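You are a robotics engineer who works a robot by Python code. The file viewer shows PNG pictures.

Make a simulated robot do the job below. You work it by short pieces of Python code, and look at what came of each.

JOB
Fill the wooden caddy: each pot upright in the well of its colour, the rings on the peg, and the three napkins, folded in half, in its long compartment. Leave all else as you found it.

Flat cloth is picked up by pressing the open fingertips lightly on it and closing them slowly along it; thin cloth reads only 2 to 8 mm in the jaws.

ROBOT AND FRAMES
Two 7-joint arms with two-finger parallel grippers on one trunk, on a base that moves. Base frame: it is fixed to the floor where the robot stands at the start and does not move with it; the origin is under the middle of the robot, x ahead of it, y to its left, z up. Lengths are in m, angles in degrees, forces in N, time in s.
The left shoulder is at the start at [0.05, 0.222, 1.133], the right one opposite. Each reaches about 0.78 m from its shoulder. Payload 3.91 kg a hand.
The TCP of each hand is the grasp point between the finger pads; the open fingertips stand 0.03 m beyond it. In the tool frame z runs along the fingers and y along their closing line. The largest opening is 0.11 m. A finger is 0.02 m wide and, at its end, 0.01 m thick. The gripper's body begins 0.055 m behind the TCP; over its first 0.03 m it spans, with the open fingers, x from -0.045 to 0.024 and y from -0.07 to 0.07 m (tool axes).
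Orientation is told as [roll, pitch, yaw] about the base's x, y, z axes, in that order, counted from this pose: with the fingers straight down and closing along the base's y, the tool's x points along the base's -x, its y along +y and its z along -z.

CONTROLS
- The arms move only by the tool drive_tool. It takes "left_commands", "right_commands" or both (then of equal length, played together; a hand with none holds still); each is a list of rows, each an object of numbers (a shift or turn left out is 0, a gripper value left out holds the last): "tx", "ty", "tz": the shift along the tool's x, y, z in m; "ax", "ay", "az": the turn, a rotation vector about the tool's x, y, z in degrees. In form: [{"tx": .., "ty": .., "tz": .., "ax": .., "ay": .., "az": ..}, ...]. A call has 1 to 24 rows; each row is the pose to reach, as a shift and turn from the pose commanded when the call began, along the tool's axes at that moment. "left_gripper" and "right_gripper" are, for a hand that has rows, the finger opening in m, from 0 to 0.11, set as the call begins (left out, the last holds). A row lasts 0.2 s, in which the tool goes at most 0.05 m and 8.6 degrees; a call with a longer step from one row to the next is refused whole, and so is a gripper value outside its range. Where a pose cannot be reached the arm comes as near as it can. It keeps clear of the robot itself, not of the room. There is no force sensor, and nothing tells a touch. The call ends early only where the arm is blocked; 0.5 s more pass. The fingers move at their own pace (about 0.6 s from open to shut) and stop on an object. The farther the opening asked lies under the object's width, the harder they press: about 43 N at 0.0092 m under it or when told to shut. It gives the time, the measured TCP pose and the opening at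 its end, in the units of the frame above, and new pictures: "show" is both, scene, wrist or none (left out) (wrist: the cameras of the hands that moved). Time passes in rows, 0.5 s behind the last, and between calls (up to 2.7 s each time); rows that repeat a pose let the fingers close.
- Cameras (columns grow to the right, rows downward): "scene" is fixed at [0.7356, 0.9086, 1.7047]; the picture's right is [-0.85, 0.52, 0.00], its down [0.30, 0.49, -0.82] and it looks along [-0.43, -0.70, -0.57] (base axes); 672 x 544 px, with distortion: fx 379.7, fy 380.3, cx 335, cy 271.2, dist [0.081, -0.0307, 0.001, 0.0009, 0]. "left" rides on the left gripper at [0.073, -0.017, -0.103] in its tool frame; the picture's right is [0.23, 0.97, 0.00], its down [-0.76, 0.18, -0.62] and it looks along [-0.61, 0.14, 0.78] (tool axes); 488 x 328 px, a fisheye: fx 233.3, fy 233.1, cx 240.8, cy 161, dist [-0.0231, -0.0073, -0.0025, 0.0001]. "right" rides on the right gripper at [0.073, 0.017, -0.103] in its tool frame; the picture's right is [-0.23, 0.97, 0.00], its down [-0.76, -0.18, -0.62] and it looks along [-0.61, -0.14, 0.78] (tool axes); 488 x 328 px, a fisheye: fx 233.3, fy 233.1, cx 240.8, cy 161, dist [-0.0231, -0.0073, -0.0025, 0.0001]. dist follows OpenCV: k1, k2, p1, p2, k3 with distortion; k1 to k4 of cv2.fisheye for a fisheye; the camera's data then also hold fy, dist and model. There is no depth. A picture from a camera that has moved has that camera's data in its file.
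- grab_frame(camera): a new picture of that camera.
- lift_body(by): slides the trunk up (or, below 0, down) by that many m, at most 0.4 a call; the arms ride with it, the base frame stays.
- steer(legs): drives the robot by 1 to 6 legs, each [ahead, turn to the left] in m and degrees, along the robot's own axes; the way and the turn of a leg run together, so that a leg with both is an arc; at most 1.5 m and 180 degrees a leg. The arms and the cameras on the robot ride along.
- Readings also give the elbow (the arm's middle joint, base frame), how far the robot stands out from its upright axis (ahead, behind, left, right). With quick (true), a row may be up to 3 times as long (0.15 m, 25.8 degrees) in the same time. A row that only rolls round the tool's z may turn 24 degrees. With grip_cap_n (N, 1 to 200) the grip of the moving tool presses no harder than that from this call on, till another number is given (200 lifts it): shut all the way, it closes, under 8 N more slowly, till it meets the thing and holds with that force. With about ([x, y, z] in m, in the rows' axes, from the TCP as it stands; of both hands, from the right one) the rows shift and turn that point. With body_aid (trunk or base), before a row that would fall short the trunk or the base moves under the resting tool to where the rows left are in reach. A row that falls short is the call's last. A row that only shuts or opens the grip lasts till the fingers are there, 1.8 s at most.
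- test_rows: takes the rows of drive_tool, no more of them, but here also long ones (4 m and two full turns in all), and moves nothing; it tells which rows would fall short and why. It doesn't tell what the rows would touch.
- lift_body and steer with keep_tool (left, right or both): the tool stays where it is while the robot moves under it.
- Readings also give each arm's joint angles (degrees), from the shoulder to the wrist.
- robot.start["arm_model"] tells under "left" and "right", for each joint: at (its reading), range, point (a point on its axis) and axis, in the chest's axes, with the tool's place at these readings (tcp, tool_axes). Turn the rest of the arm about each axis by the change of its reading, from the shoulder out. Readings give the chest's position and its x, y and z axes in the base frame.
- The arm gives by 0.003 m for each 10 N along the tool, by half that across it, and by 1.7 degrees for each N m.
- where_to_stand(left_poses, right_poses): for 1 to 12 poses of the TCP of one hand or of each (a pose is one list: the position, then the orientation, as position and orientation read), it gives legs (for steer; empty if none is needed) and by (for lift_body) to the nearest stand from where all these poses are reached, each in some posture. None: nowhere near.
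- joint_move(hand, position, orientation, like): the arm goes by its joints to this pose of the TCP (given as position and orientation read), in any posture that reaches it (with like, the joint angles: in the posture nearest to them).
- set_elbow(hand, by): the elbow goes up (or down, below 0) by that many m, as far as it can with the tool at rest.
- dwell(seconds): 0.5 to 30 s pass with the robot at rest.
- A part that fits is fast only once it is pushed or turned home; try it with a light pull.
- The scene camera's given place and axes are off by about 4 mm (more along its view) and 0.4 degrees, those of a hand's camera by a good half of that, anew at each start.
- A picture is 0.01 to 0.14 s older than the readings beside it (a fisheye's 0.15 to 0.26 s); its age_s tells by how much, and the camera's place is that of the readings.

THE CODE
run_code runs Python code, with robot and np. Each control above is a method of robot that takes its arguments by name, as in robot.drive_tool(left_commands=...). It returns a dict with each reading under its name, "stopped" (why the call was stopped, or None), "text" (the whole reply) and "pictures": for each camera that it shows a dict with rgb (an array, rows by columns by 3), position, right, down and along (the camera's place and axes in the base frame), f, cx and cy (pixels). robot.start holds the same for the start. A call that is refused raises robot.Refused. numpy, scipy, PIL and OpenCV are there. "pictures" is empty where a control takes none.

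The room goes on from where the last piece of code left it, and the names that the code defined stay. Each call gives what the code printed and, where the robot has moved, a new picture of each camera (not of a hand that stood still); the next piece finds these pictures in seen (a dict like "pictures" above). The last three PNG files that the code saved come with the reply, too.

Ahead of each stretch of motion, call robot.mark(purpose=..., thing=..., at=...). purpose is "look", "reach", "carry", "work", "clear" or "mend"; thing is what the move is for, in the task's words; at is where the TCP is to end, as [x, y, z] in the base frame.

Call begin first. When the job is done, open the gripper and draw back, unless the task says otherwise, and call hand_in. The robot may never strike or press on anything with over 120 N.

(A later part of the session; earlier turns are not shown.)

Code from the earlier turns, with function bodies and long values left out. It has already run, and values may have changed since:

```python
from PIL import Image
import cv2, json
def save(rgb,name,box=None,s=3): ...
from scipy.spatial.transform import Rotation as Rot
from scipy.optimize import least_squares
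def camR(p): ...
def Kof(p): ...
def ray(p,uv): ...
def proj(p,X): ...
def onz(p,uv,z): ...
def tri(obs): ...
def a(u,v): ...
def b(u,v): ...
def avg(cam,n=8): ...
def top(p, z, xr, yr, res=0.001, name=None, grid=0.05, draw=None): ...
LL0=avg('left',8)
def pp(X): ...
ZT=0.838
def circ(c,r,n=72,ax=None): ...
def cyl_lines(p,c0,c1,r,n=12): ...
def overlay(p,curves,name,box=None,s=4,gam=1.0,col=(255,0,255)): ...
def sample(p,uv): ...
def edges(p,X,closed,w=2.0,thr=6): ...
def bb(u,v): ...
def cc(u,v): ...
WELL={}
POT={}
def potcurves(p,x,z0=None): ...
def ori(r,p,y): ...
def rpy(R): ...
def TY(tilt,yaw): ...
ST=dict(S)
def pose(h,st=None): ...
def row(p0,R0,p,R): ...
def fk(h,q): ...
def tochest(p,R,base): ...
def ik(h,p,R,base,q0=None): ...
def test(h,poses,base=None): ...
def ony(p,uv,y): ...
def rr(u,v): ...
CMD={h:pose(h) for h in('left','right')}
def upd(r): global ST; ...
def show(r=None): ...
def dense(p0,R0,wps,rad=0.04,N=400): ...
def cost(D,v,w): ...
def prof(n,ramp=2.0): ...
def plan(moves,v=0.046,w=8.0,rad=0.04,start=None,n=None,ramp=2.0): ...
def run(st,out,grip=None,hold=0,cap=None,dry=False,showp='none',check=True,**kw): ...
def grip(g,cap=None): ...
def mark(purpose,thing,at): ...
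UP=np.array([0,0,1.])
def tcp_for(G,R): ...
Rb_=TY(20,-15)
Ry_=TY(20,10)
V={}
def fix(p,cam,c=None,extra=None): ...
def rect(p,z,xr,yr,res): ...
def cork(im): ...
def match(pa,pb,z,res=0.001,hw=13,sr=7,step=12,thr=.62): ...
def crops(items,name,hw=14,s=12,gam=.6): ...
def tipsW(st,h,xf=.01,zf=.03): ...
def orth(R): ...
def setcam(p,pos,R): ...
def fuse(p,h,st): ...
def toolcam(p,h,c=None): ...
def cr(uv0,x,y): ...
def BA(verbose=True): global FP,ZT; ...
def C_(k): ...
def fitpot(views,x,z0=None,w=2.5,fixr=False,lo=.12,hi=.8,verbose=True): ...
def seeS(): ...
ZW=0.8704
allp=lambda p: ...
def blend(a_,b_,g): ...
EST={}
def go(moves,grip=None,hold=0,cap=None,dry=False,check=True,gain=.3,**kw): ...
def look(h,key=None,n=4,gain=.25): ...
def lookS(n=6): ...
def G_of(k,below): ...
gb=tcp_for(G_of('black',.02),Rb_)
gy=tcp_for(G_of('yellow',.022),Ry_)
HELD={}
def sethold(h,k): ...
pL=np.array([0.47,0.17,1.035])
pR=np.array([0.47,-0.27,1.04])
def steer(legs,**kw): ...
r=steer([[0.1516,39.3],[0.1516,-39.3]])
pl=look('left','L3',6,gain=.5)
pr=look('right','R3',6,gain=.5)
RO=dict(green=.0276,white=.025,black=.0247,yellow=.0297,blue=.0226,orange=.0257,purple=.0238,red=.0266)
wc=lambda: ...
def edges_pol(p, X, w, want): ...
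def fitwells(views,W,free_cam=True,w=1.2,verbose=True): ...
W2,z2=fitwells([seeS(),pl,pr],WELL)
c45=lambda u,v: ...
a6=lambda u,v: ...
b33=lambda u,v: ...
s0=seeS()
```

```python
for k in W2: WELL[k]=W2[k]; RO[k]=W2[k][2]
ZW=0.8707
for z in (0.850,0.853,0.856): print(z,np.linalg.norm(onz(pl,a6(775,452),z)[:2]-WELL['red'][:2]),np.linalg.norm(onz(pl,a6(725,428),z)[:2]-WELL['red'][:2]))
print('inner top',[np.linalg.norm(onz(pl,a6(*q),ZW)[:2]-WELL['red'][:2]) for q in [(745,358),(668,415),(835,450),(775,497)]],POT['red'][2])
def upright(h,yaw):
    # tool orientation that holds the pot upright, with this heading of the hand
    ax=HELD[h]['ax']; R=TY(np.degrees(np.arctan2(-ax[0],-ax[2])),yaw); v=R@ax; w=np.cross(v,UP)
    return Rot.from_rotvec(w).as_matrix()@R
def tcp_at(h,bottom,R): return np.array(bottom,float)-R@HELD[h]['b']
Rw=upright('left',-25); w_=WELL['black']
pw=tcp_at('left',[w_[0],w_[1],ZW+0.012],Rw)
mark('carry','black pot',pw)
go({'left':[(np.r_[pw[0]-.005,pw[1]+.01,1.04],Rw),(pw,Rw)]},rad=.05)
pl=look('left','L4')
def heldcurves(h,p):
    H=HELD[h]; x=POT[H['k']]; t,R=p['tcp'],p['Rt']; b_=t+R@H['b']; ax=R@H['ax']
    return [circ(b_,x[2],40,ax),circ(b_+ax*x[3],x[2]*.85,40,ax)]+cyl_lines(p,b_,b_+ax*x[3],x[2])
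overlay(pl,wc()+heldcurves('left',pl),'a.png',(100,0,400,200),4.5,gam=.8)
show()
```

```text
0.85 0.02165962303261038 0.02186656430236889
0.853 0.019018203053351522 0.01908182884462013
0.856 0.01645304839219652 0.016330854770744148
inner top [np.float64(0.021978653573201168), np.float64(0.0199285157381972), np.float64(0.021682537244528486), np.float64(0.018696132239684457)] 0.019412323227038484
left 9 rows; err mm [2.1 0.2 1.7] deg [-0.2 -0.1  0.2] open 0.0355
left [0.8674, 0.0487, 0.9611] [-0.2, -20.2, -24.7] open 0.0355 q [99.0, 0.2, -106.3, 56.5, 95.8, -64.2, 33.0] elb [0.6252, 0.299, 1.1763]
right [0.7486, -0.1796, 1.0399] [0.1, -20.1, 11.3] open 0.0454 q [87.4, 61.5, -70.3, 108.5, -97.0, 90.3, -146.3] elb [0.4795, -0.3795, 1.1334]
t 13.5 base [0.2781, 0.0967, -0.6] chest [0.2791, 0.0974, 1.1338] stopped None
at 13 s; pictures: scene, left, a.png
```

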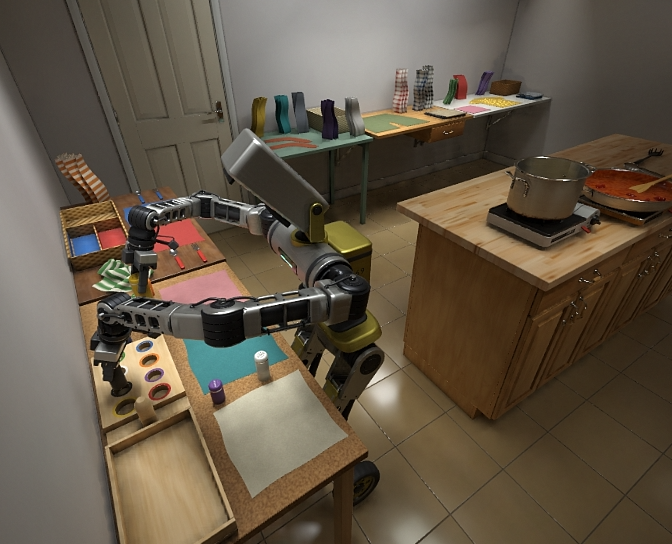

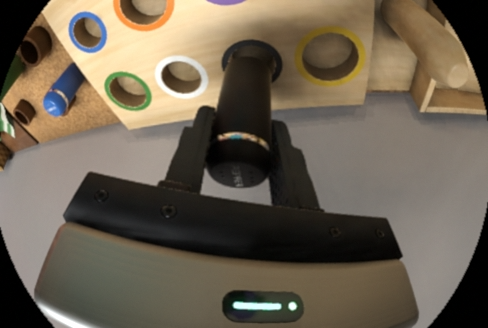

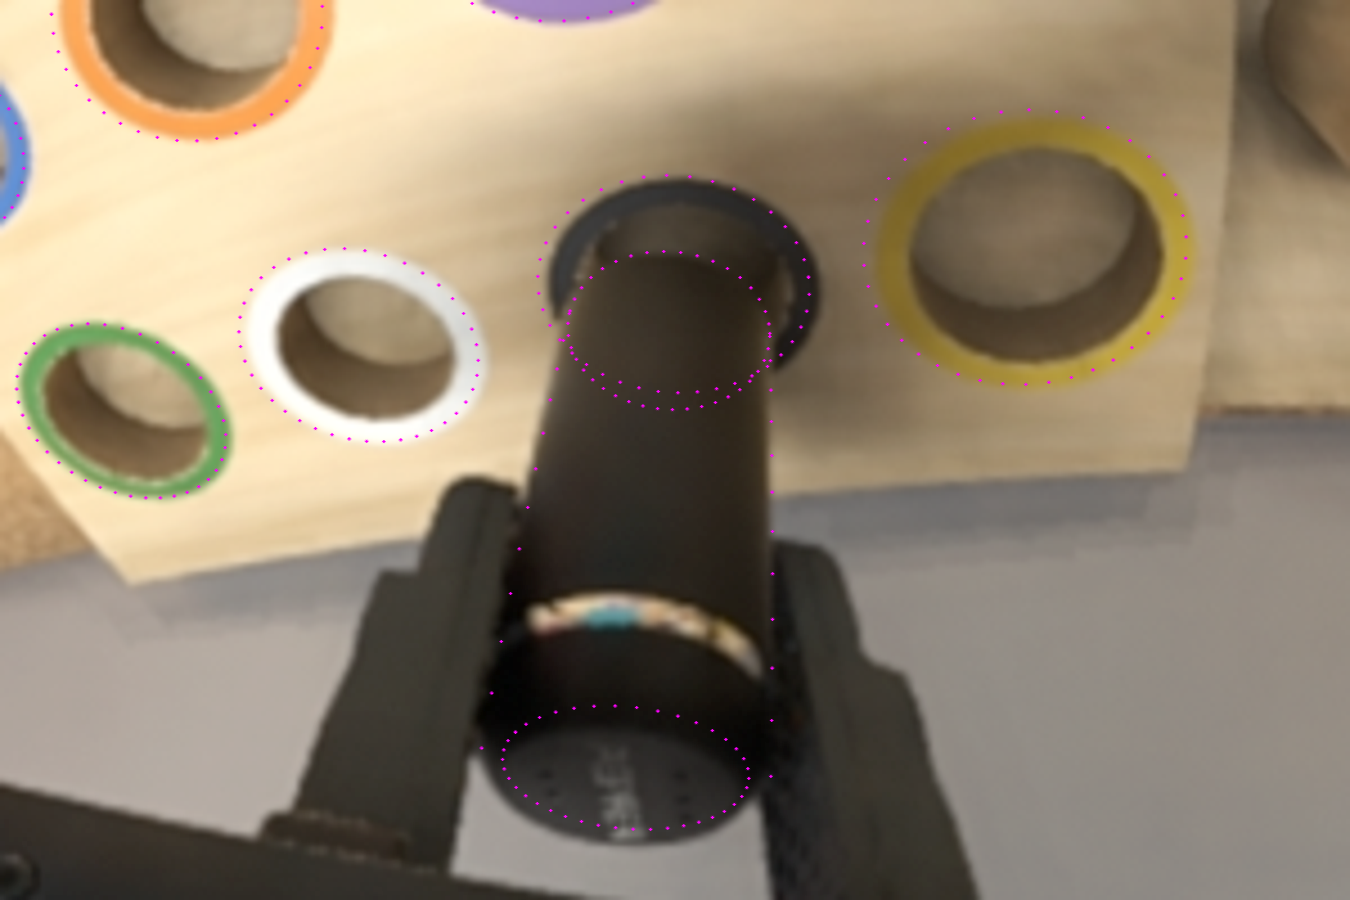

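```python
def inimg(p,uv,m=3):
    H,W=p['rgb'].shape[:2]; return (uv[:,0]>m)&(uv[:,1]>m)&(uv[:,0]<W-m)&(uv[:,1]<H-m)
def gripmask(p,X,h):
    # True where the point is not hidden by fingers / body / held thing (rough)
    uv=proj(p,X); t,R=p['tcp'],p['Rt']; m=np.zeros(p['rgb'].shape[:2],np.uint8); o=p['open']/2
    polys=[]
    for sg in(1,-1):
        polys.append([t+R@[x,sg*y,z] for x in(-.012,.012) for y,z in((o,.032),(o+.013,.032),(o+.024,0),(o+.03,-.06),(o,-.06))])
    if h in HELD and HELD[h]:
        c=heldcurves(h,p); polys.append(np.vstack(c))
    for P in polys: cv2.fillConvexPoly(m,cv2.convexHull(np.round(proj(p,P)).astype(np.int32)),1)
    for k,x in PLACED.items(): cv2.fillConvexPoly(m,cv2.convexHull(np.round(proj(p,np.vstack(potcurves(p,x,ZF)))).astype(np.int32)),1)
    m=cv2.dilate(m,np.ones((7,7),np.uint8)); m[168:]=1
    ok=inimg(p,uv)&(np.hypot(uv[:,0]-241,uv[:,1]-161)<235); u=np.clip(np.round(uv).astype(int),0,[487,327])
    return ok&(m[u[:,1],u[:,0]]==0)
PLACED={}; ZF=0.8515
def wellshift(p,h,k):
    s=np.zeros(3)
    for it_ in range(4):
        E=[]
        for kk,w in WELL.items():
            X=circ(np.array([w[0],w[1],ZW])+s,RO[kk],90); e,n,ok,g=edges(p,X,True,w=3 if it_<2 else 1.3,thr=5)
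            wt=1/(1+(np.linalg.norm(w[:2]-WELL[k][:2])/.08)**2)
            E.append((X-s,e,n,ok&gripmask(p,X,h),wt))
        r=least_squares(lambda s:np.concatenate([((proj(p,X+s)-e)*n).sum(1)[ok]*wt for X,e,n,ok,wt in E]+[s*100]),s,loss='cauchy',f_scale=.25,x_scale=.001); s=r.x
    print(' well shift mm',(s*1000).round(2),'n',len(r.fun),'med',np.median(np.abs(r.fun)).round(2)); return s
def refit_held(p,h):
    H=HELD[h]; x=POT[H['k']]; t,R=p['tcp'],p['Rt']; b0=t+R@H['b']; a0=R@H['ax']; r_=x[2]
    def geo(y):
        ax=Rot.from_rotvec([y[3],y[4],0]).as_matrix()@a0; G=b0+a0*x[3]*.75+y[:3]; return G-ax*x[3]*.75,ax
    def curves(y):
        b_,ax=geo(y); L=cyl_lines(p,b_+ax*.005,b_+ax*(x[3]-.042 if x[3]>.07 else x[3]-.03),r_,20)
        v=p['position']-b_; v-=ax*(v@ax); v/=np.linalg.norm(v); w=np.cross(ax,v); th=np.radians(np.linspace(-65,65,24))[:,None]
        return L+[b_+ax*.0005+r_*(np.cos(th)*v+np.sin(th)*w)]
    y=np.zeros(5)
    for it_ in range(3):
        E=[edges(p,c,False,w=2.5 if it_<1 else 1.5,thr=4) for c in curves(y)]
        def f(y):
            b_,ax=geo(y); G=R.T@(b_+ax*x[3]*.75-t)
            return np.concatenate([((proj(p,c)-e)*n).sum(1)[ok]*.6 for c,(e,n,ok,g) in zip(curves(y),E)]+[y[:3]/[.001,.001,.0007]*.3,y[3:]/.012*.3])
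        r=least_squares(f,y,loss='soft_l1',f_scale=.25,x_scale=.001); y=r.x
    b_,ax=geo(y); print(' held: bottom moved mm',((b_-b0)*1000).round(2),'turn deg',np.degrees(y[3:]).round(2),'n',len(r.fun),'med',np.median(np.abs(r.fun)).round(2))
    return R.T@(b_-t),R.T@ax
p3=fix(V['L3'],'left')
print(refit_held(p3,'left'),refit_held(pl,'left'),refit_held(fix(V['L2'],'left'),'left'))
s=wellshift(pl,'left','black')
t,R=EST['left']; print('bottom',t+R@HELD['left']['b'],'well',np.r_[WELL['black'][:2],ZW]+s, 'axis',R@HELD['left']['ax'])
```

```text
held: bottom moved mm [-0.33 -0.45  1.  ] turn deg [ 0.08 -0.3 ] n 68 med 0.07
 held: bottom moved mm [-0.23 -0.82  0.2 ] turn deg [-0.42 -0.13] n 57 med 0.12
 held: bottom moved mm [-0.14 -0.88  0.58] turn deg [-0.46 -0.23] n 69 med 0.12
(array([ 0.0222, -0.0002,  0.0725]), array([-0.3383, -0.004 , -0.941 ])) (array([ 0.0222, -0.0005,  0.0733]), array([-0.3374,  0.0051, -0.9414])) (array([ 0.0222, -0.0005,  0.073 ]), array([-0.3367,  0.006 , -0.9416]))
 well shift mm [0.66 1.87 0.44] n 470 med 0.09
bottom [0.8699 0.0469 0.8835] well [0.8698 0.0489 0.8711] axis [-0.001   0.0022  1.    ]
at 13 s; pictures: none, as the robot has not moved
```

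```python
def insert(h,p,s,held=None,extra=0.0):
    k=HELD[h]['k']
    if held is not None: HELD[h]['b'],HELD[h]['ax']=held
    t,R=EST[h]; b_=t+R@HELD[h]['b']; W=np.r_[WELL[k][:2],ZW]+s
    R2=Rot.from_rotvec(np.cross(R@HELD[h]['ax'],UP)*.6).as_matrix()@R
    print(' correction mm',((W-b_)*1000).round(1))
    gap=b_[2]-W[2]; depth=ZW-ZF+extra
    zs=[gap*.55,min(.002,gap*.2),-.005,-.013,-depth]
    out={h:[(tcp_at(h,W+z*UP,R2),R2) for z in zs]}
    mark('carry',k+' pot',out[h][-1][0])
    r=run({h:EST[h]},out); EST[h]=CMD[h]
    return r
insert('left',pl,s,refit_held(pl,'left'))
pl=look('left','L5',gain=0)
overlay(pl,[],'a.png',(100,0,400,200),4.5,gam=.7)
s2=wellshift(pl,'left','black'); hb=refit_held(pl,'left')
print(pl['tcp']+pl['Rt']@hb[0]-np.r_[WELL['black'][:2],ZW]-s2)
```

```text
held: bottom moved mm [-0.23 -0.82  0.2 ] turn deg [-0.42 -0.13] n 57 med 0.12
 correction mm [  0.2   2.9 -12.6]
left 5 rows; err mm [-0.1 -0.5  0.8] deg [ 0.3 -0.   0.2] open 0.0355
 well shift mm [1.19 1.21 0.26] n 483 med 0.05
 held: bottom moved mm [-1.33  1.29  3.4 ] turn deg [ 1.46 -0.2 ] n 46 med 0.29
[-0.0023  0.0019 -0.0156]
at 15 s; pictures: scene, left, a.png
```

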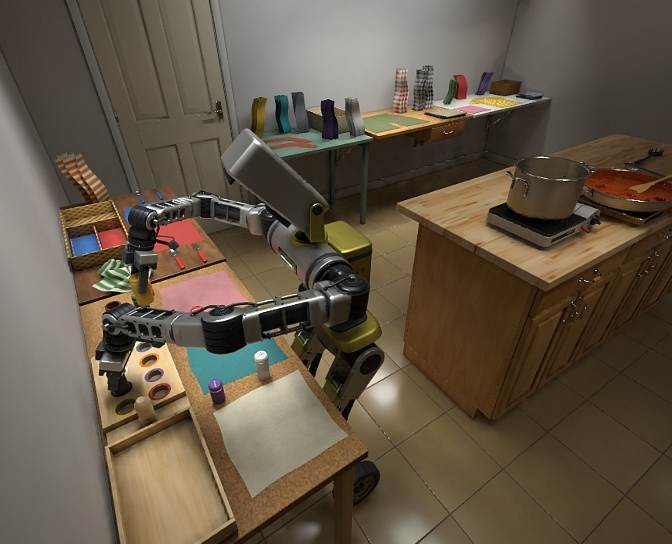

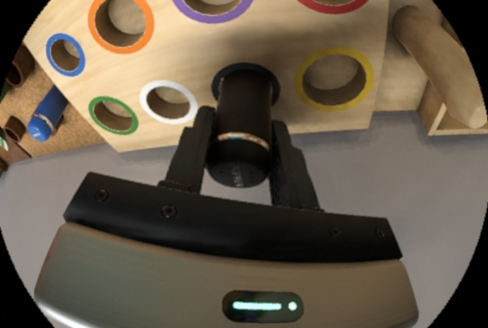

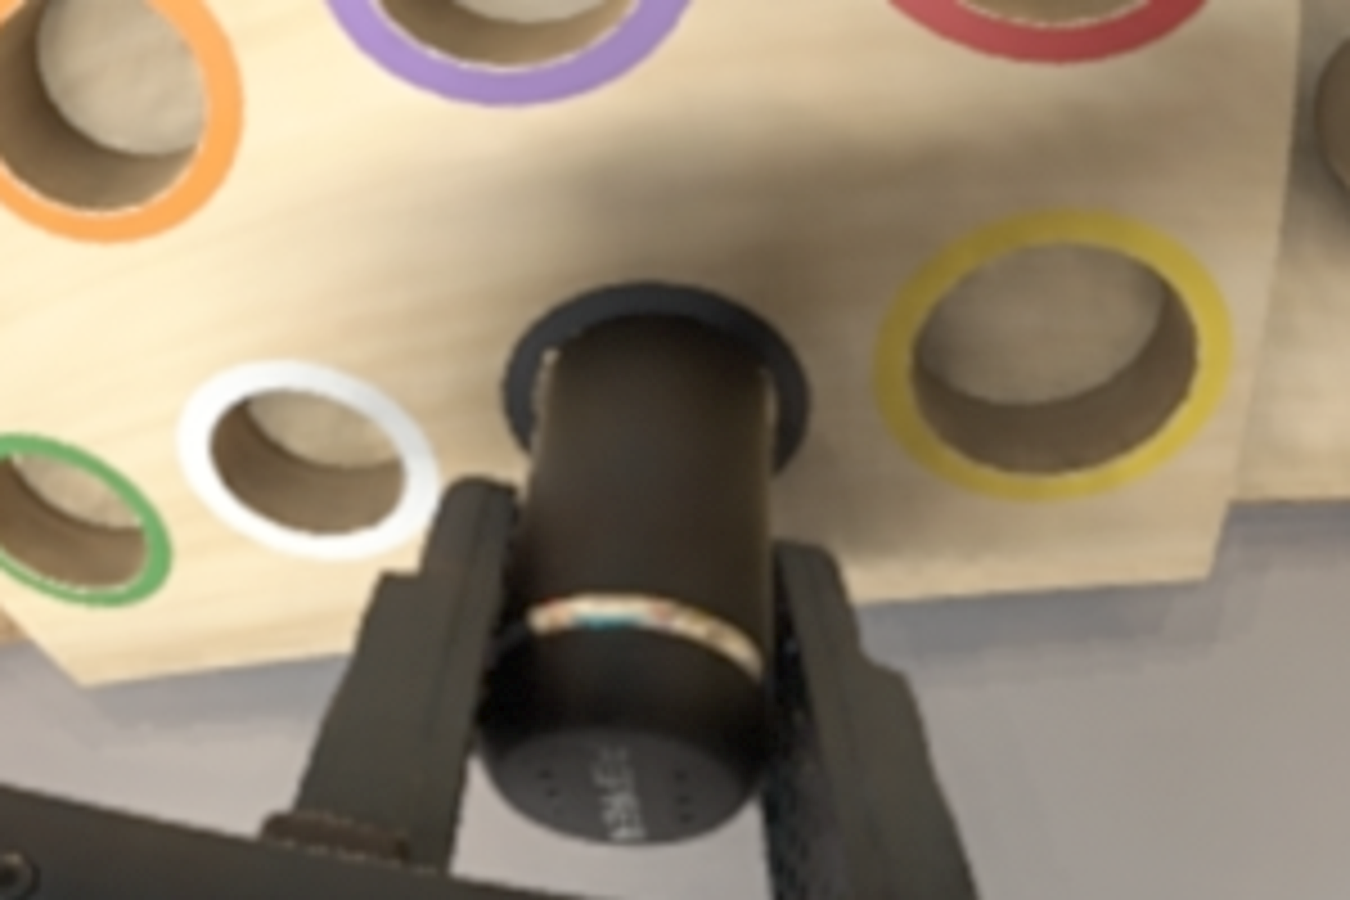

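```python
def placed(h):
    k=HELD[h]['k']; PLACED[k]=np.r_[WELL[k][:2],POT[k][2:]]; HELD[h]=None
placed('left')
Rp=TY(15,-25); gp=tcp_for(G_of('purple',.012),Rp); t,R=EST['left']
mark('clear','black pot',t+[0,0,.06])
grip({'left':0.056})
mark('reach','purple pot',gp)
go({'left':[(t+[-.005,0,.07],R),(np.r_[gp[:2]+[.01,-.005],0.995],Rp),(gp+.04*UP,Rp),(gp,Rp)]},rad=.035)
pl=look('left','L6')
overlay(pl,potcurves(pl,POT['purple']),'a.png',(100,0,400,200),4.5,gam=.8)
t,R=EST['left']; print(R.T@(G_of('purple',.012)-t))
```

```text
{'left': 0.0564} None
left 10 rows; err mm [1.7 0.7 0.4] deg [ 0.2  0.1 -0.1] open 0.0564
[ 0.0004 -0.0007  0.0098]
at 18 s; pictures: scene, left, a.png
```

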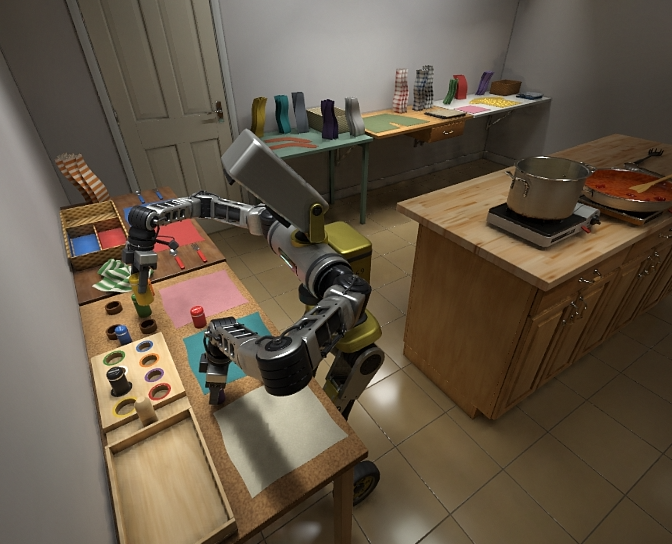

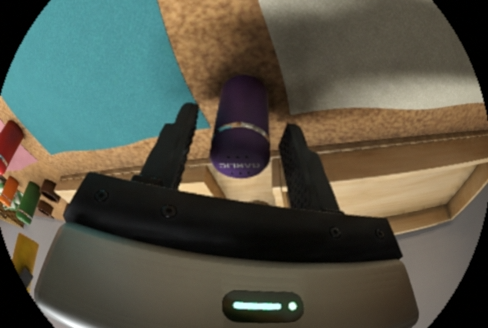

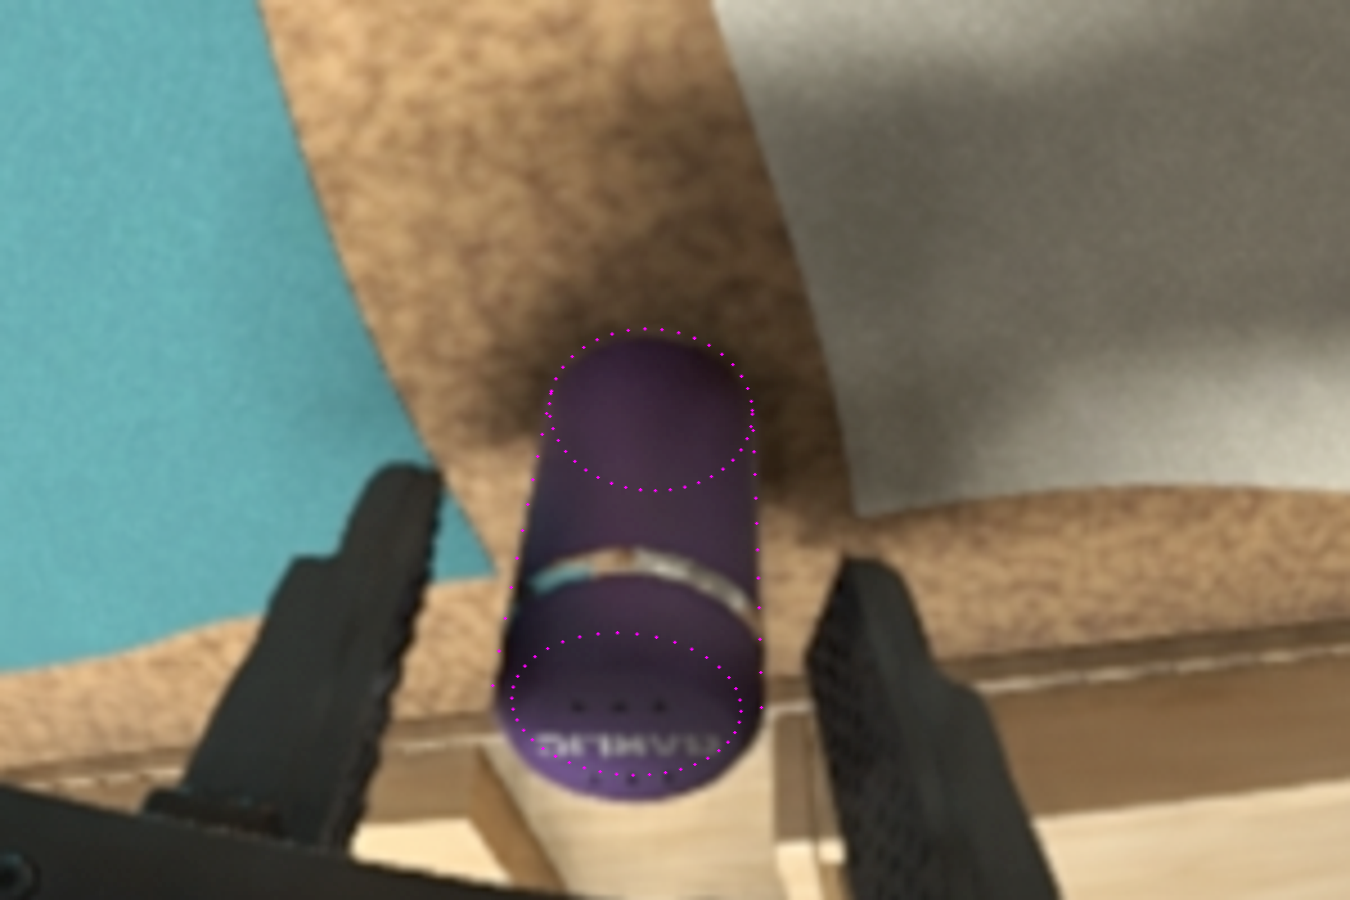

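```python
def carry_to_well(h,k,yaw,zc,via=None,lift=.04,dry=False):
    t,R=EST[h]; Rw=upright(h,yaw); w_=WELL[k]
    pw=tcp_at(h,[w_[0],w_[1],ZW+0.012],Rw); zt=tcp_at(h,[0,0,zc],Rw)[2]
    d=pw[:2]-t[:2]; d/=np.linalg.norm(d)
    wps=[(np.r_[t[:2]+d*.004,zt],R)]+[(np.r_[v_,zt],Rw) for v_ in (via or [])]+[(np.r_[pw[:2]-d*.002,zt],Rw),(pw,Rw)]
    mark('carry',k+' pot',pw)
    go({h:wps},rad=.035,dry=dry)
def hover_check(h,name='a.png'):
    k=HELD[h]['k']; p=look(h,k+'_hover'); s=wellshift(p,h,k); hb=refit_held(p,h)
    old=dict(HELD[h]); HELD[h]['b'],HELD[h]['ax']=hb
    overlay(p,[circ(np.r_[w[:2],ZW]+s,RO[kk],40) for kk,w in WELL.items()]+heldcurves(h,p),name,(110,0,390,200),4,gam=.8); HELD[h]=old
    t,R=EST[h]; print(' well - bottom mm',((np.r_[WELL[k][:2],ZW]+s-t-R@hb[0])*1000).round(1),'axis',R@hb[1])
    return p,s,hb
def take(h,k):
    grip({h:0},cap=25); sethold(h,k); p=look(h,k+'_grip',gain=0); HELD[h]['b'],HELD[h]['ax']=refit_held(p,h)
take('left','purple')
carry_to_well('left','purple',-25,0.905)
hv=hover_check('left')
```

```text
{'left': 0.0331} None
left purple [ 0.013  -0.0008  0.0574] [-0.257   0.001  -0.9664]
 held: bottom moved mm [-1.2   0.75  2.99] turn deg [0.48 0.44] n 64 med 0.12
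left 8 rows; err mm [-1.3 -1.2  0.4] deg [ 0.  -0.1 -0. ] open 0.0331
 well shift mm [0.77 1.8  0.19] n 378 med 0.05
 held: bottom moved mm [ 0.16  0.07 -0.29] turn deg [ 0.61 -0.1 ] n 63 med 0.12
 well - bottom mm [  1.2   2.2 -11.7] axis [-0.003  -0.0112  0.9999]
at 21 s; pictures: scene, left, a.png
```

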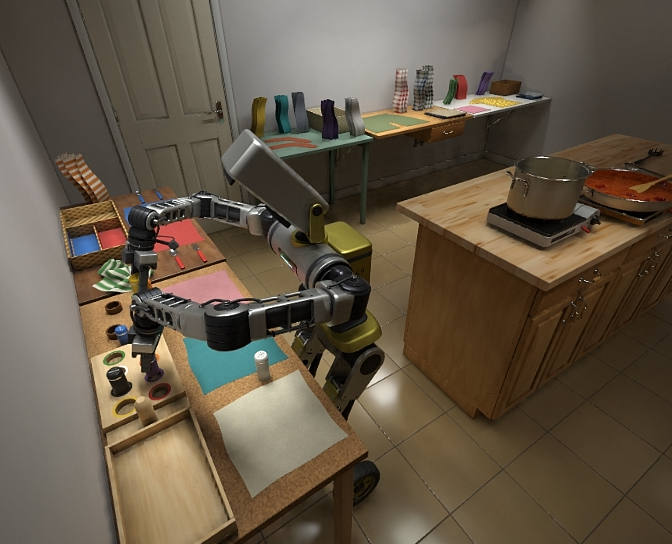

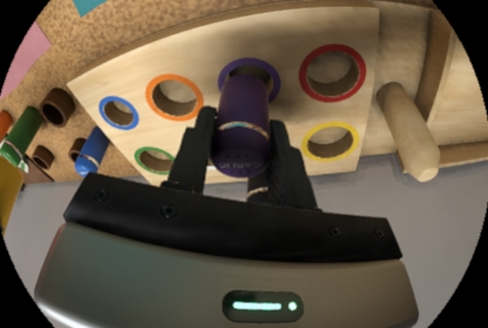

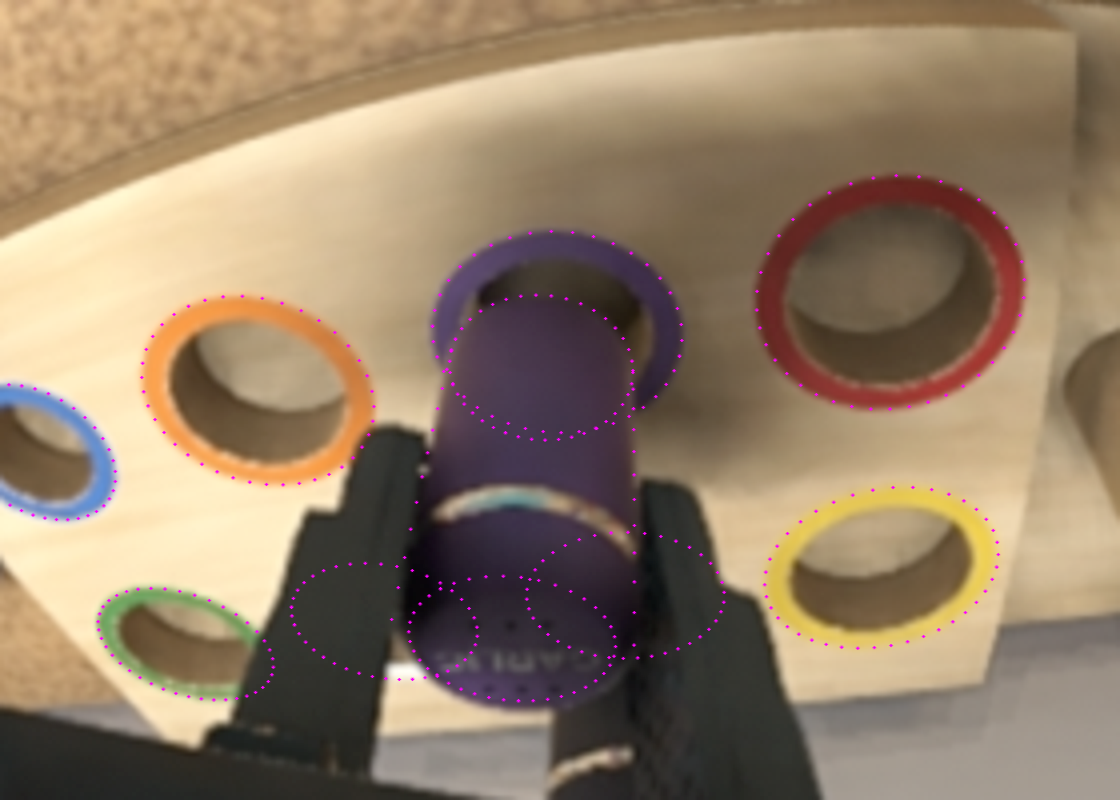

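```python
def fit_standing(p,k,name=None,ch=0.0015):
    x=POT[k]; r_=x[2]
    def curves(y):
        b_=np.array([x[0]+y[0],x[1]+y[1],ZT+y[2]]); L=cyl_lines(p,b_+UP*.005,b_+UP*(x[3]-.022),r_,24)
        v=p['position']-b_; v[2]=0; v/=np.linalg.norm(v); w=np.cross(UP,v); th=np.radians(np.linspace(-65,65,24))[:,None]
        return L+[b_+UP*ch+r_*(np.cos(th)*v+np.sin(th)*w)]
    y=np.zeros(3)
    for it_ in range(3):
        E=[edges(p,c,False,w=3 if it_<1 else 1.5,thr=4) for c in curves(y)]
        r=least_squares(lambda y:np.concatenate([((proj(p,c)-e)*n).sum(1)[ok]*.6 for c,(e,n,ok,g) in zip(curves(y),E)]+[y/[.003,.003,.003]*.3]),y,loss='soft_l1',f_scale=.25,x_scale=.001); y=r.x
    print(k,'shift mm',(y*1000).round(2),'med',np.median(np.abs(r.fun)).round(2)); return y
p6=fix(V['L6'],'left'); y=fit_standing(p6,'purple',ch=0)
fit_standing(C_('L1'),'black',ch=0);fit_standing(C_('R1'),'yellow',ch=0);fit_standing(C_('R1'),'red',ch=0);fit_standing(fix(V['R3'],'right'),'green',ch=0);fit_standing(fix(V['R3'],'right'),'orange',ch=0)
print(p6['Rt'].T@(np.r_[POT['purple'][:2]+y[:2],ZT]-p6['tcp']), HELD['left'],hv[2])
T=[overlay(fix(V[k],'left'),[],None,(200,55,290,185),6,gam=.6) for k in('L6','purple_grip','purple_hover')]
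Image.fromarray(np.hstack(T)).save('a.png')
save(LL0['rgb'],'b.png',(240,120,320,215),10)
```

```text
purple shift mm [-0.76  0.43  3.65] med 0.11
black shift mm [-0.27  0.01  2.46] med 0.06
yellow shift mm [-0.79 -0.17  3.11] med 0.12
red shift mm [-1.34  0.07  3.89] med 0.12
green shift mm [-0.83  1.76  3.95] med 0.08
orange shift mm [-0.02  1.82  2.55] med 0.07
[ 0.0139 -0.0007  0.0572] {'k': 'purple', 'b': array([ 0.0136, -0.0006,  0.0542]), 'ax': array([-0.2672, -0.0032, -0.9636])} (array([ 0.0136, -0.0004,  0.0545]), array([-0.27  , -0.0136, -0.9628]))
at 21 s; pictures: a.png, b.png
```

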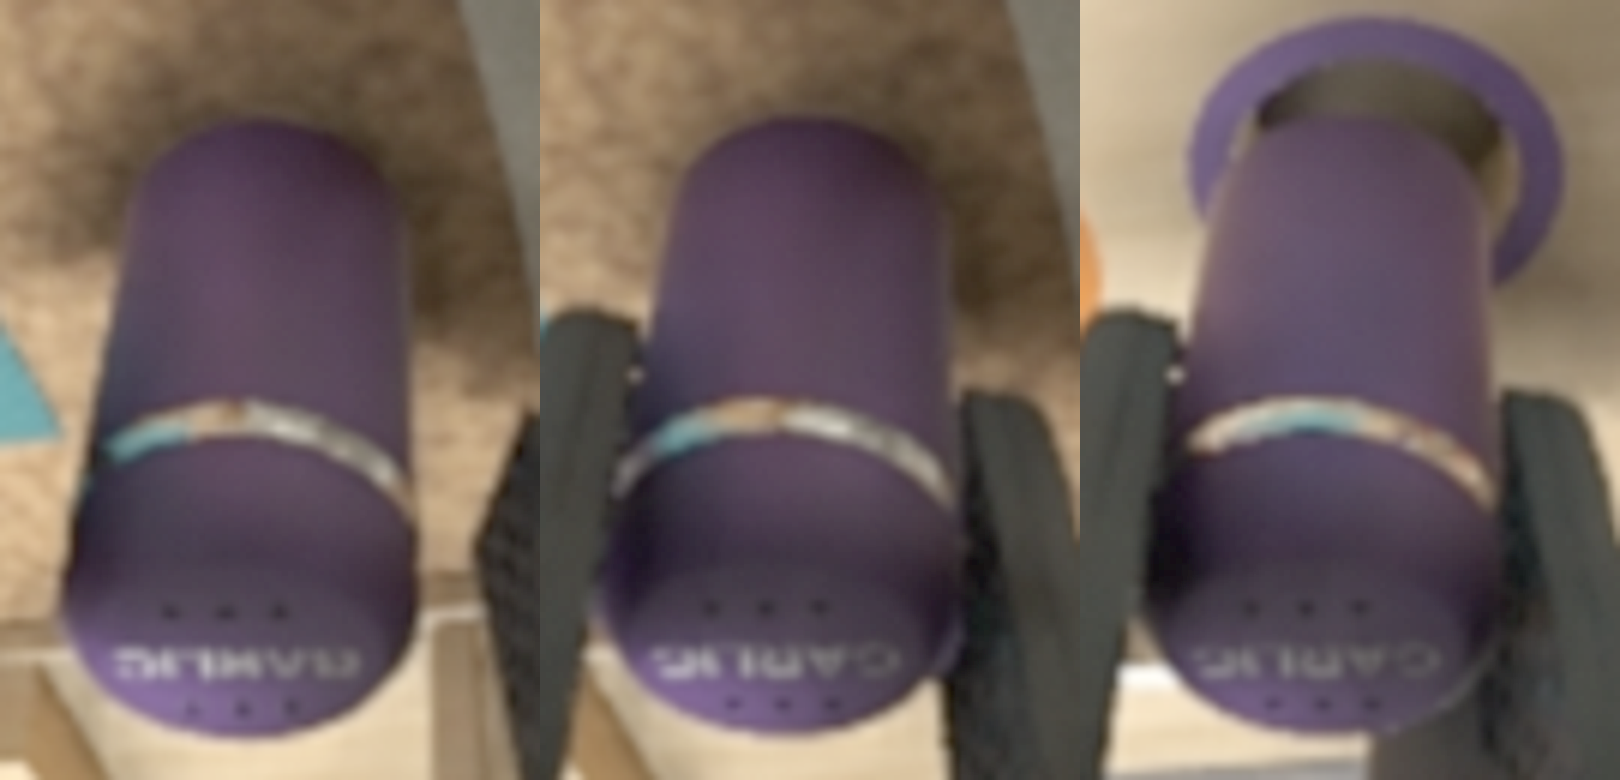

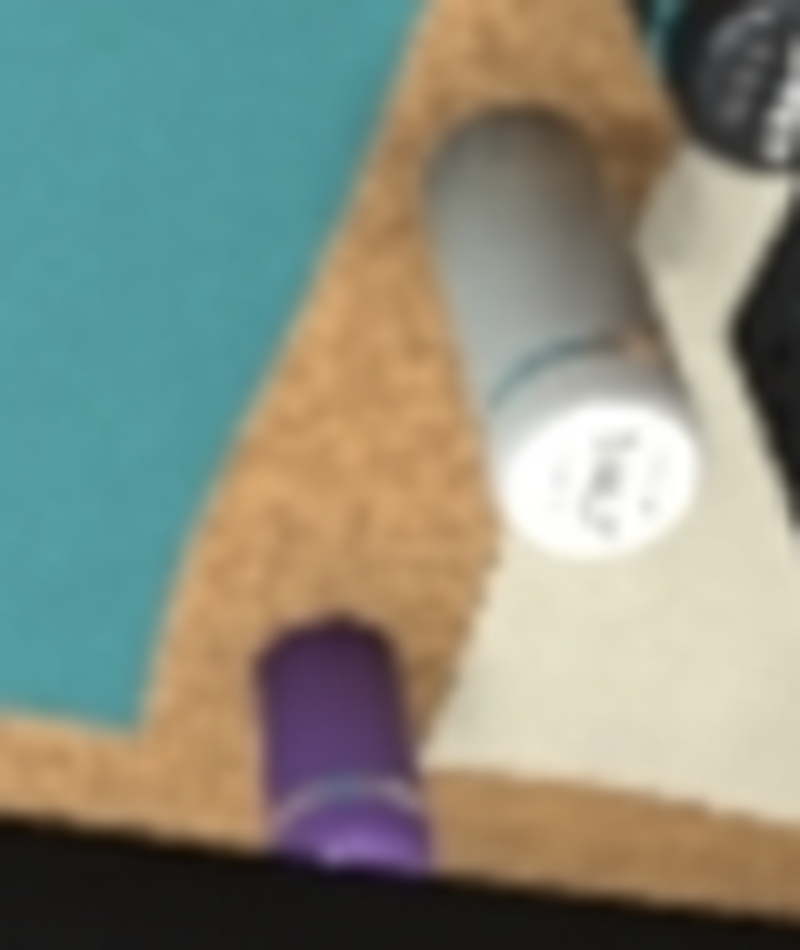

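```python
CH=0.0028
def refit_held(p,h):
    H=HELD[h]; x=POT[H['k']]; t,R=p['tcp'],p['Rt']; b0=t+R@H['b']; a0=R@H['ax']; r_=x[2]
    def geo(y):
        ax=Rot.from_rotvec([y[3],y[4],0]).as_matrix()@a0; G=b0+a0*x[3]*.75+y[:3]; return G-ax*x[3]*.75,ax
    def curves(y):
        b_,ax=geo(y); L=cyl_lines(p,b_+ax*.006,b_+ax*(x[3]-.046 if x[3]>.07 else x[3]-.037),r_,16)
        v=p['position']-b_; v-=ax*(v@ax); v/=np.linalg.norm(v); w=np.cross(ax,v); th=np.radians(np.linspace(-65,65,24))[:,None]
        return L+[b_+ax*CH+r_*(np.cos(th)*v+np.sin(th)*w)]
    y=np.zeros(5)
    for it_ in range(3):
        E=[edges(p,c,False,w=3 if it_<1 else 1.5,thr=4) for c in curves(y)]
        def f(y):
            return np.concatenate([((proj(p,c)-e)*n).sum(1)[ok]*.4 for c,(e,n,ok,g) in zip(curves(y),E)]+[y[:3]/[.0015,.0015,.0004]*.3,y[3:]/.004*.3])
        r=least_squares(f,y,loss='soft_l1',f_scale=.4,x_scale=.001); y=r.x
    b_,ax=geo(y); print(' held: bottom moved mm',((b_-b0)*1000).round(2),'turn deg',np.degrees(y[3:]).round(2),'n',len(r.fun),'med',np.median(np.abs(r.fun)).round(2))
    return R.T@(b_-t),R.T@ax
HELD['left'].update(b=np.array([0.013,-0.0008,0.0574]),ax=np.array([-0.257,0.001,-0.9664]))
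hb=refit_held(fix(V['purple_grip'],'left'),'left'); print(hb)
hb2=refit_held(hv[0],'left'); print(hb2)
insert('left',hv[0],hv[1],((hb[0]+hb2[0])/2,hb[1]))
pl=look('left','L7',gain=0)
overlay(pl,[],'a.png',(100,0,400,200),4,gam=.7)
s2=wellshift(pl,'left','purple'); print(pl['tcp']+pl['Rt']@HELD['left']['b']-np.r_[WELL['purple'][:2],ZW]-s2)
```

```text
held: bottom moved mm [-0.94  0.7   0.29] turn deg [0.04 0.01] n 56 med 0.08
(array([ 0.014 , -0.0006,  0.0568]), array([-0.2574,  0.0004, -0.9663]))
 held: bottom moved mm [-0.87  0.65 -0.02] turn deg [0.11 0.  ] n 55 med 0.07
(array([ 0.014 , -0.0006,  0.0571]), array([-0.2578, -0.0007, -0.9662]))
 correction mm [ 1.1  2.4 -9.2]
left 5 rows; err mm [-0.5 -0.8 -1.1] deg [ 0.1  0.  -0.1] open 0.0331
 well shift mm [-0.07  0.54 -0.07] n 282 med 0.06
[-0.0001  0.0007 -0.0195]
at 23 s; pictures: scene, left, a.png
```

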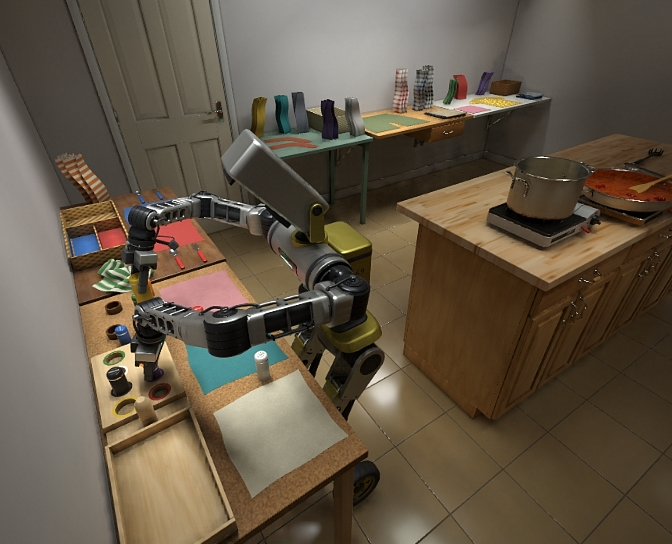

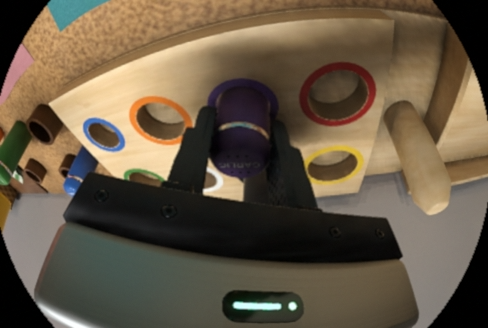

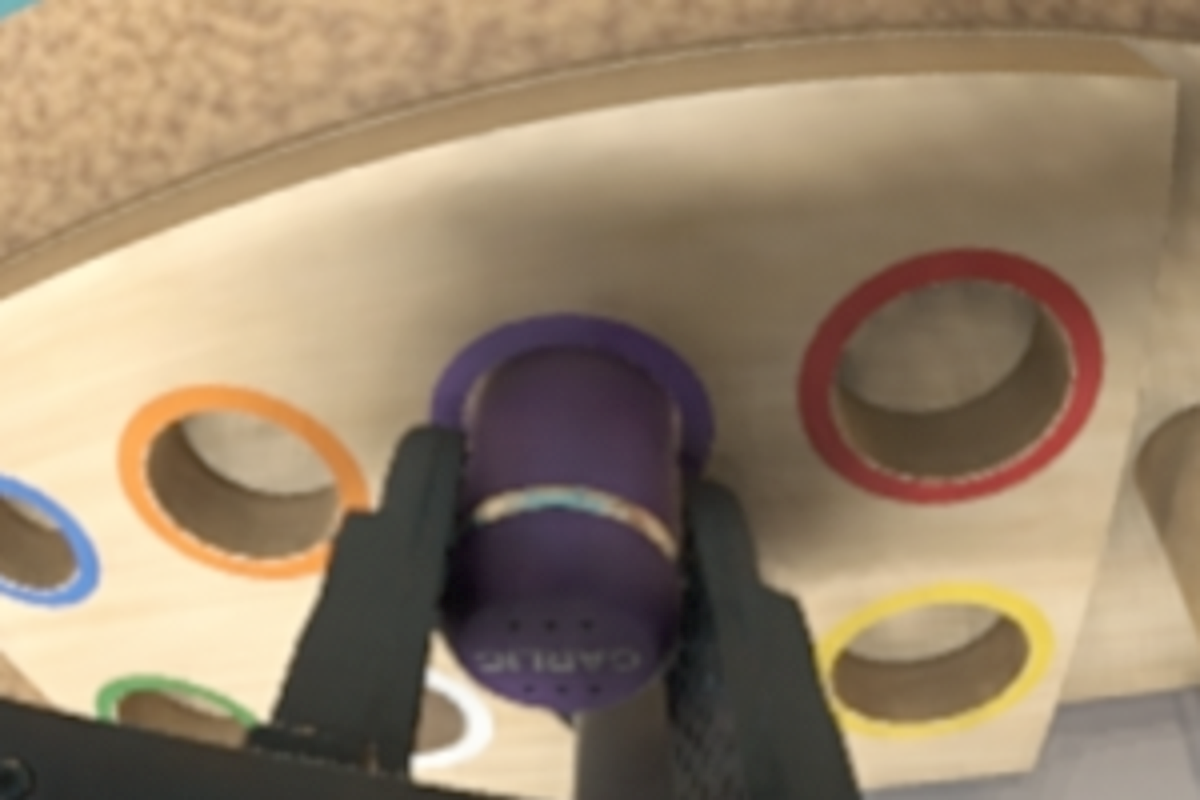

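```python
pc=toolcam(V['L1'],'left')
for q in [(565,310),(530,303),(512,318),(490,365),(457,366),(445,385),(412,437),(378,512)]:
    d=ray(pc,b(*q))[0]; X=pc['position']+d*(0.009-pc['position'][0])/d[0]; print(q,round(-X[1]-.0349,4),X[2].round(4))
def go2(moves,delay,grip=None,dry=False,**kw):
    outs={}
    for h in moves:
        st,o=plan({h:moves[h]},start=EST,**kw); outs[h]=[EST[h]]*delay.get(h,0)+o[h]
    n=max(len(o) for o in outs.values())
    for h in outs: outs[h]+= [outs[h][-1]]*(n-len(outs[h]))
    r=run({h:EST[h] for h in outs},outs,grip,dry=dry)
    if r is None: return
    for h in outs: EST[h]=pose(h) if r['stopped'] else blend(CMD[h],pose(h),.3)
    if r['stopped']: raise Exception(r['text'])
HELD['right']['b'],HELD['right']['ax']=refit_held(fix(V['R2'],'right'),'right')
t,R=EST['left']; Lrest=(np.array([0.60,0.46,1.01]),TY(0,-88))
Rw=upright('right',5); w_=WELL['yellow']; pw=tcp_at('right',[w_[0],w_[1],ZW+0.012],Rw)
mv={'left':[(t+[-.005,0,.085],R),(np.array([0.68,0.28,1.02]),TY(8,-55)),Lrest],'right':[(np.r_[pw[:2]+[-.004,-.006],1.045],Rw),(pw,Rw)]}
go2(mv,{'right':5},dry=True)
```

```text
(565, 310) 0.0014 0.0291
(530, 303) 0.0092 0.0296
(512, 318) 0.011 0.0214
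(490, 365) 0.0099 0.0021
(457, 366) 0.0155 -0.0001
(445, 385) 0.0155 -0.0067
(412, 437) 0.0158 -0.0222
(378, 512) 0.0146 -0.0393
 held: bottom moved mm [-1.59  0.43  0.26] turn deg [-0.06 -0.02] n 57 med 0.11
15 rows: every row is in reach
at 23 s; pictures: scene
```

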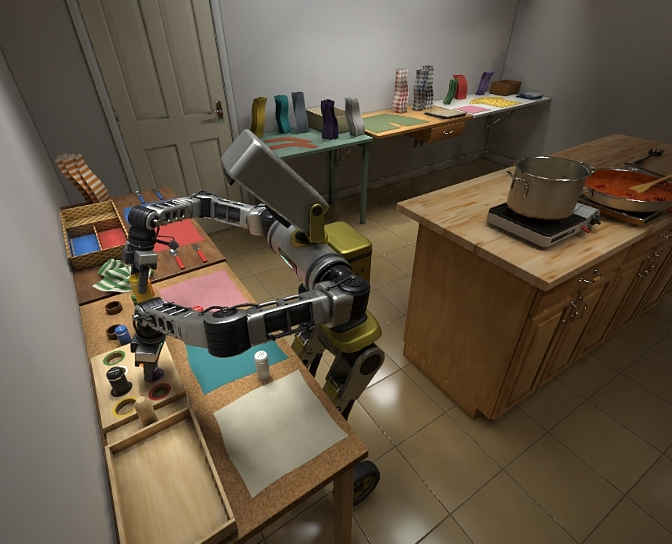

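```python
placed('left')
mark('clear','purple pot',t+[0,0,.08])
grip({'left':0.05})
mark('carry','yellow pot',pw)
go2(mv,{'right':5})
show()
hv=hover_check('right')
```

```text
{'left': 0.0503} None
left 15 rows; err mm [-2.3  1.3 -2. ] deg [-0.2 -0.  -0. ] open 0.0503
right 15 rows; err mm [-0.8  0.8  0.6] deg [0. 0. 0.] open 0.0454
left [0.5977, 0.4613, 1.008] [0.0, -0.2, -88.0] open 0.0503 q [116.0, 88.5, -102.2, 124.3, 98.5, -100.8, -50.8] elb [0.3623, 0.6176, 1.1422]
right [0.8653, 0.1127, 0.9652] [0.1, -20.0, 5.0] open 0.0454 q [87.1, 2.1, -82.3, 59.1, -111.8, 82.2, -128.9] elb [0.626, -0.1212, 1.1226]
t 26.6 base [0.2781, 0.0967, -0.6] chest [0.2779, 0.0971, 1.1336] stopped None
 well shift mm [ 0.88  1.28 -2.08] n 331 med 0.05
 held: bottom moved mm [-0.14  0.01  0.32] turn deg [ 0.04 -0.02] n 61 med 0.08
 well - bottom mm [  1.2   0.8 -14.7] axis [-0.0003 -0.0008  1.    ]
at 27 s; pictures: scene, right, left, a.png
```

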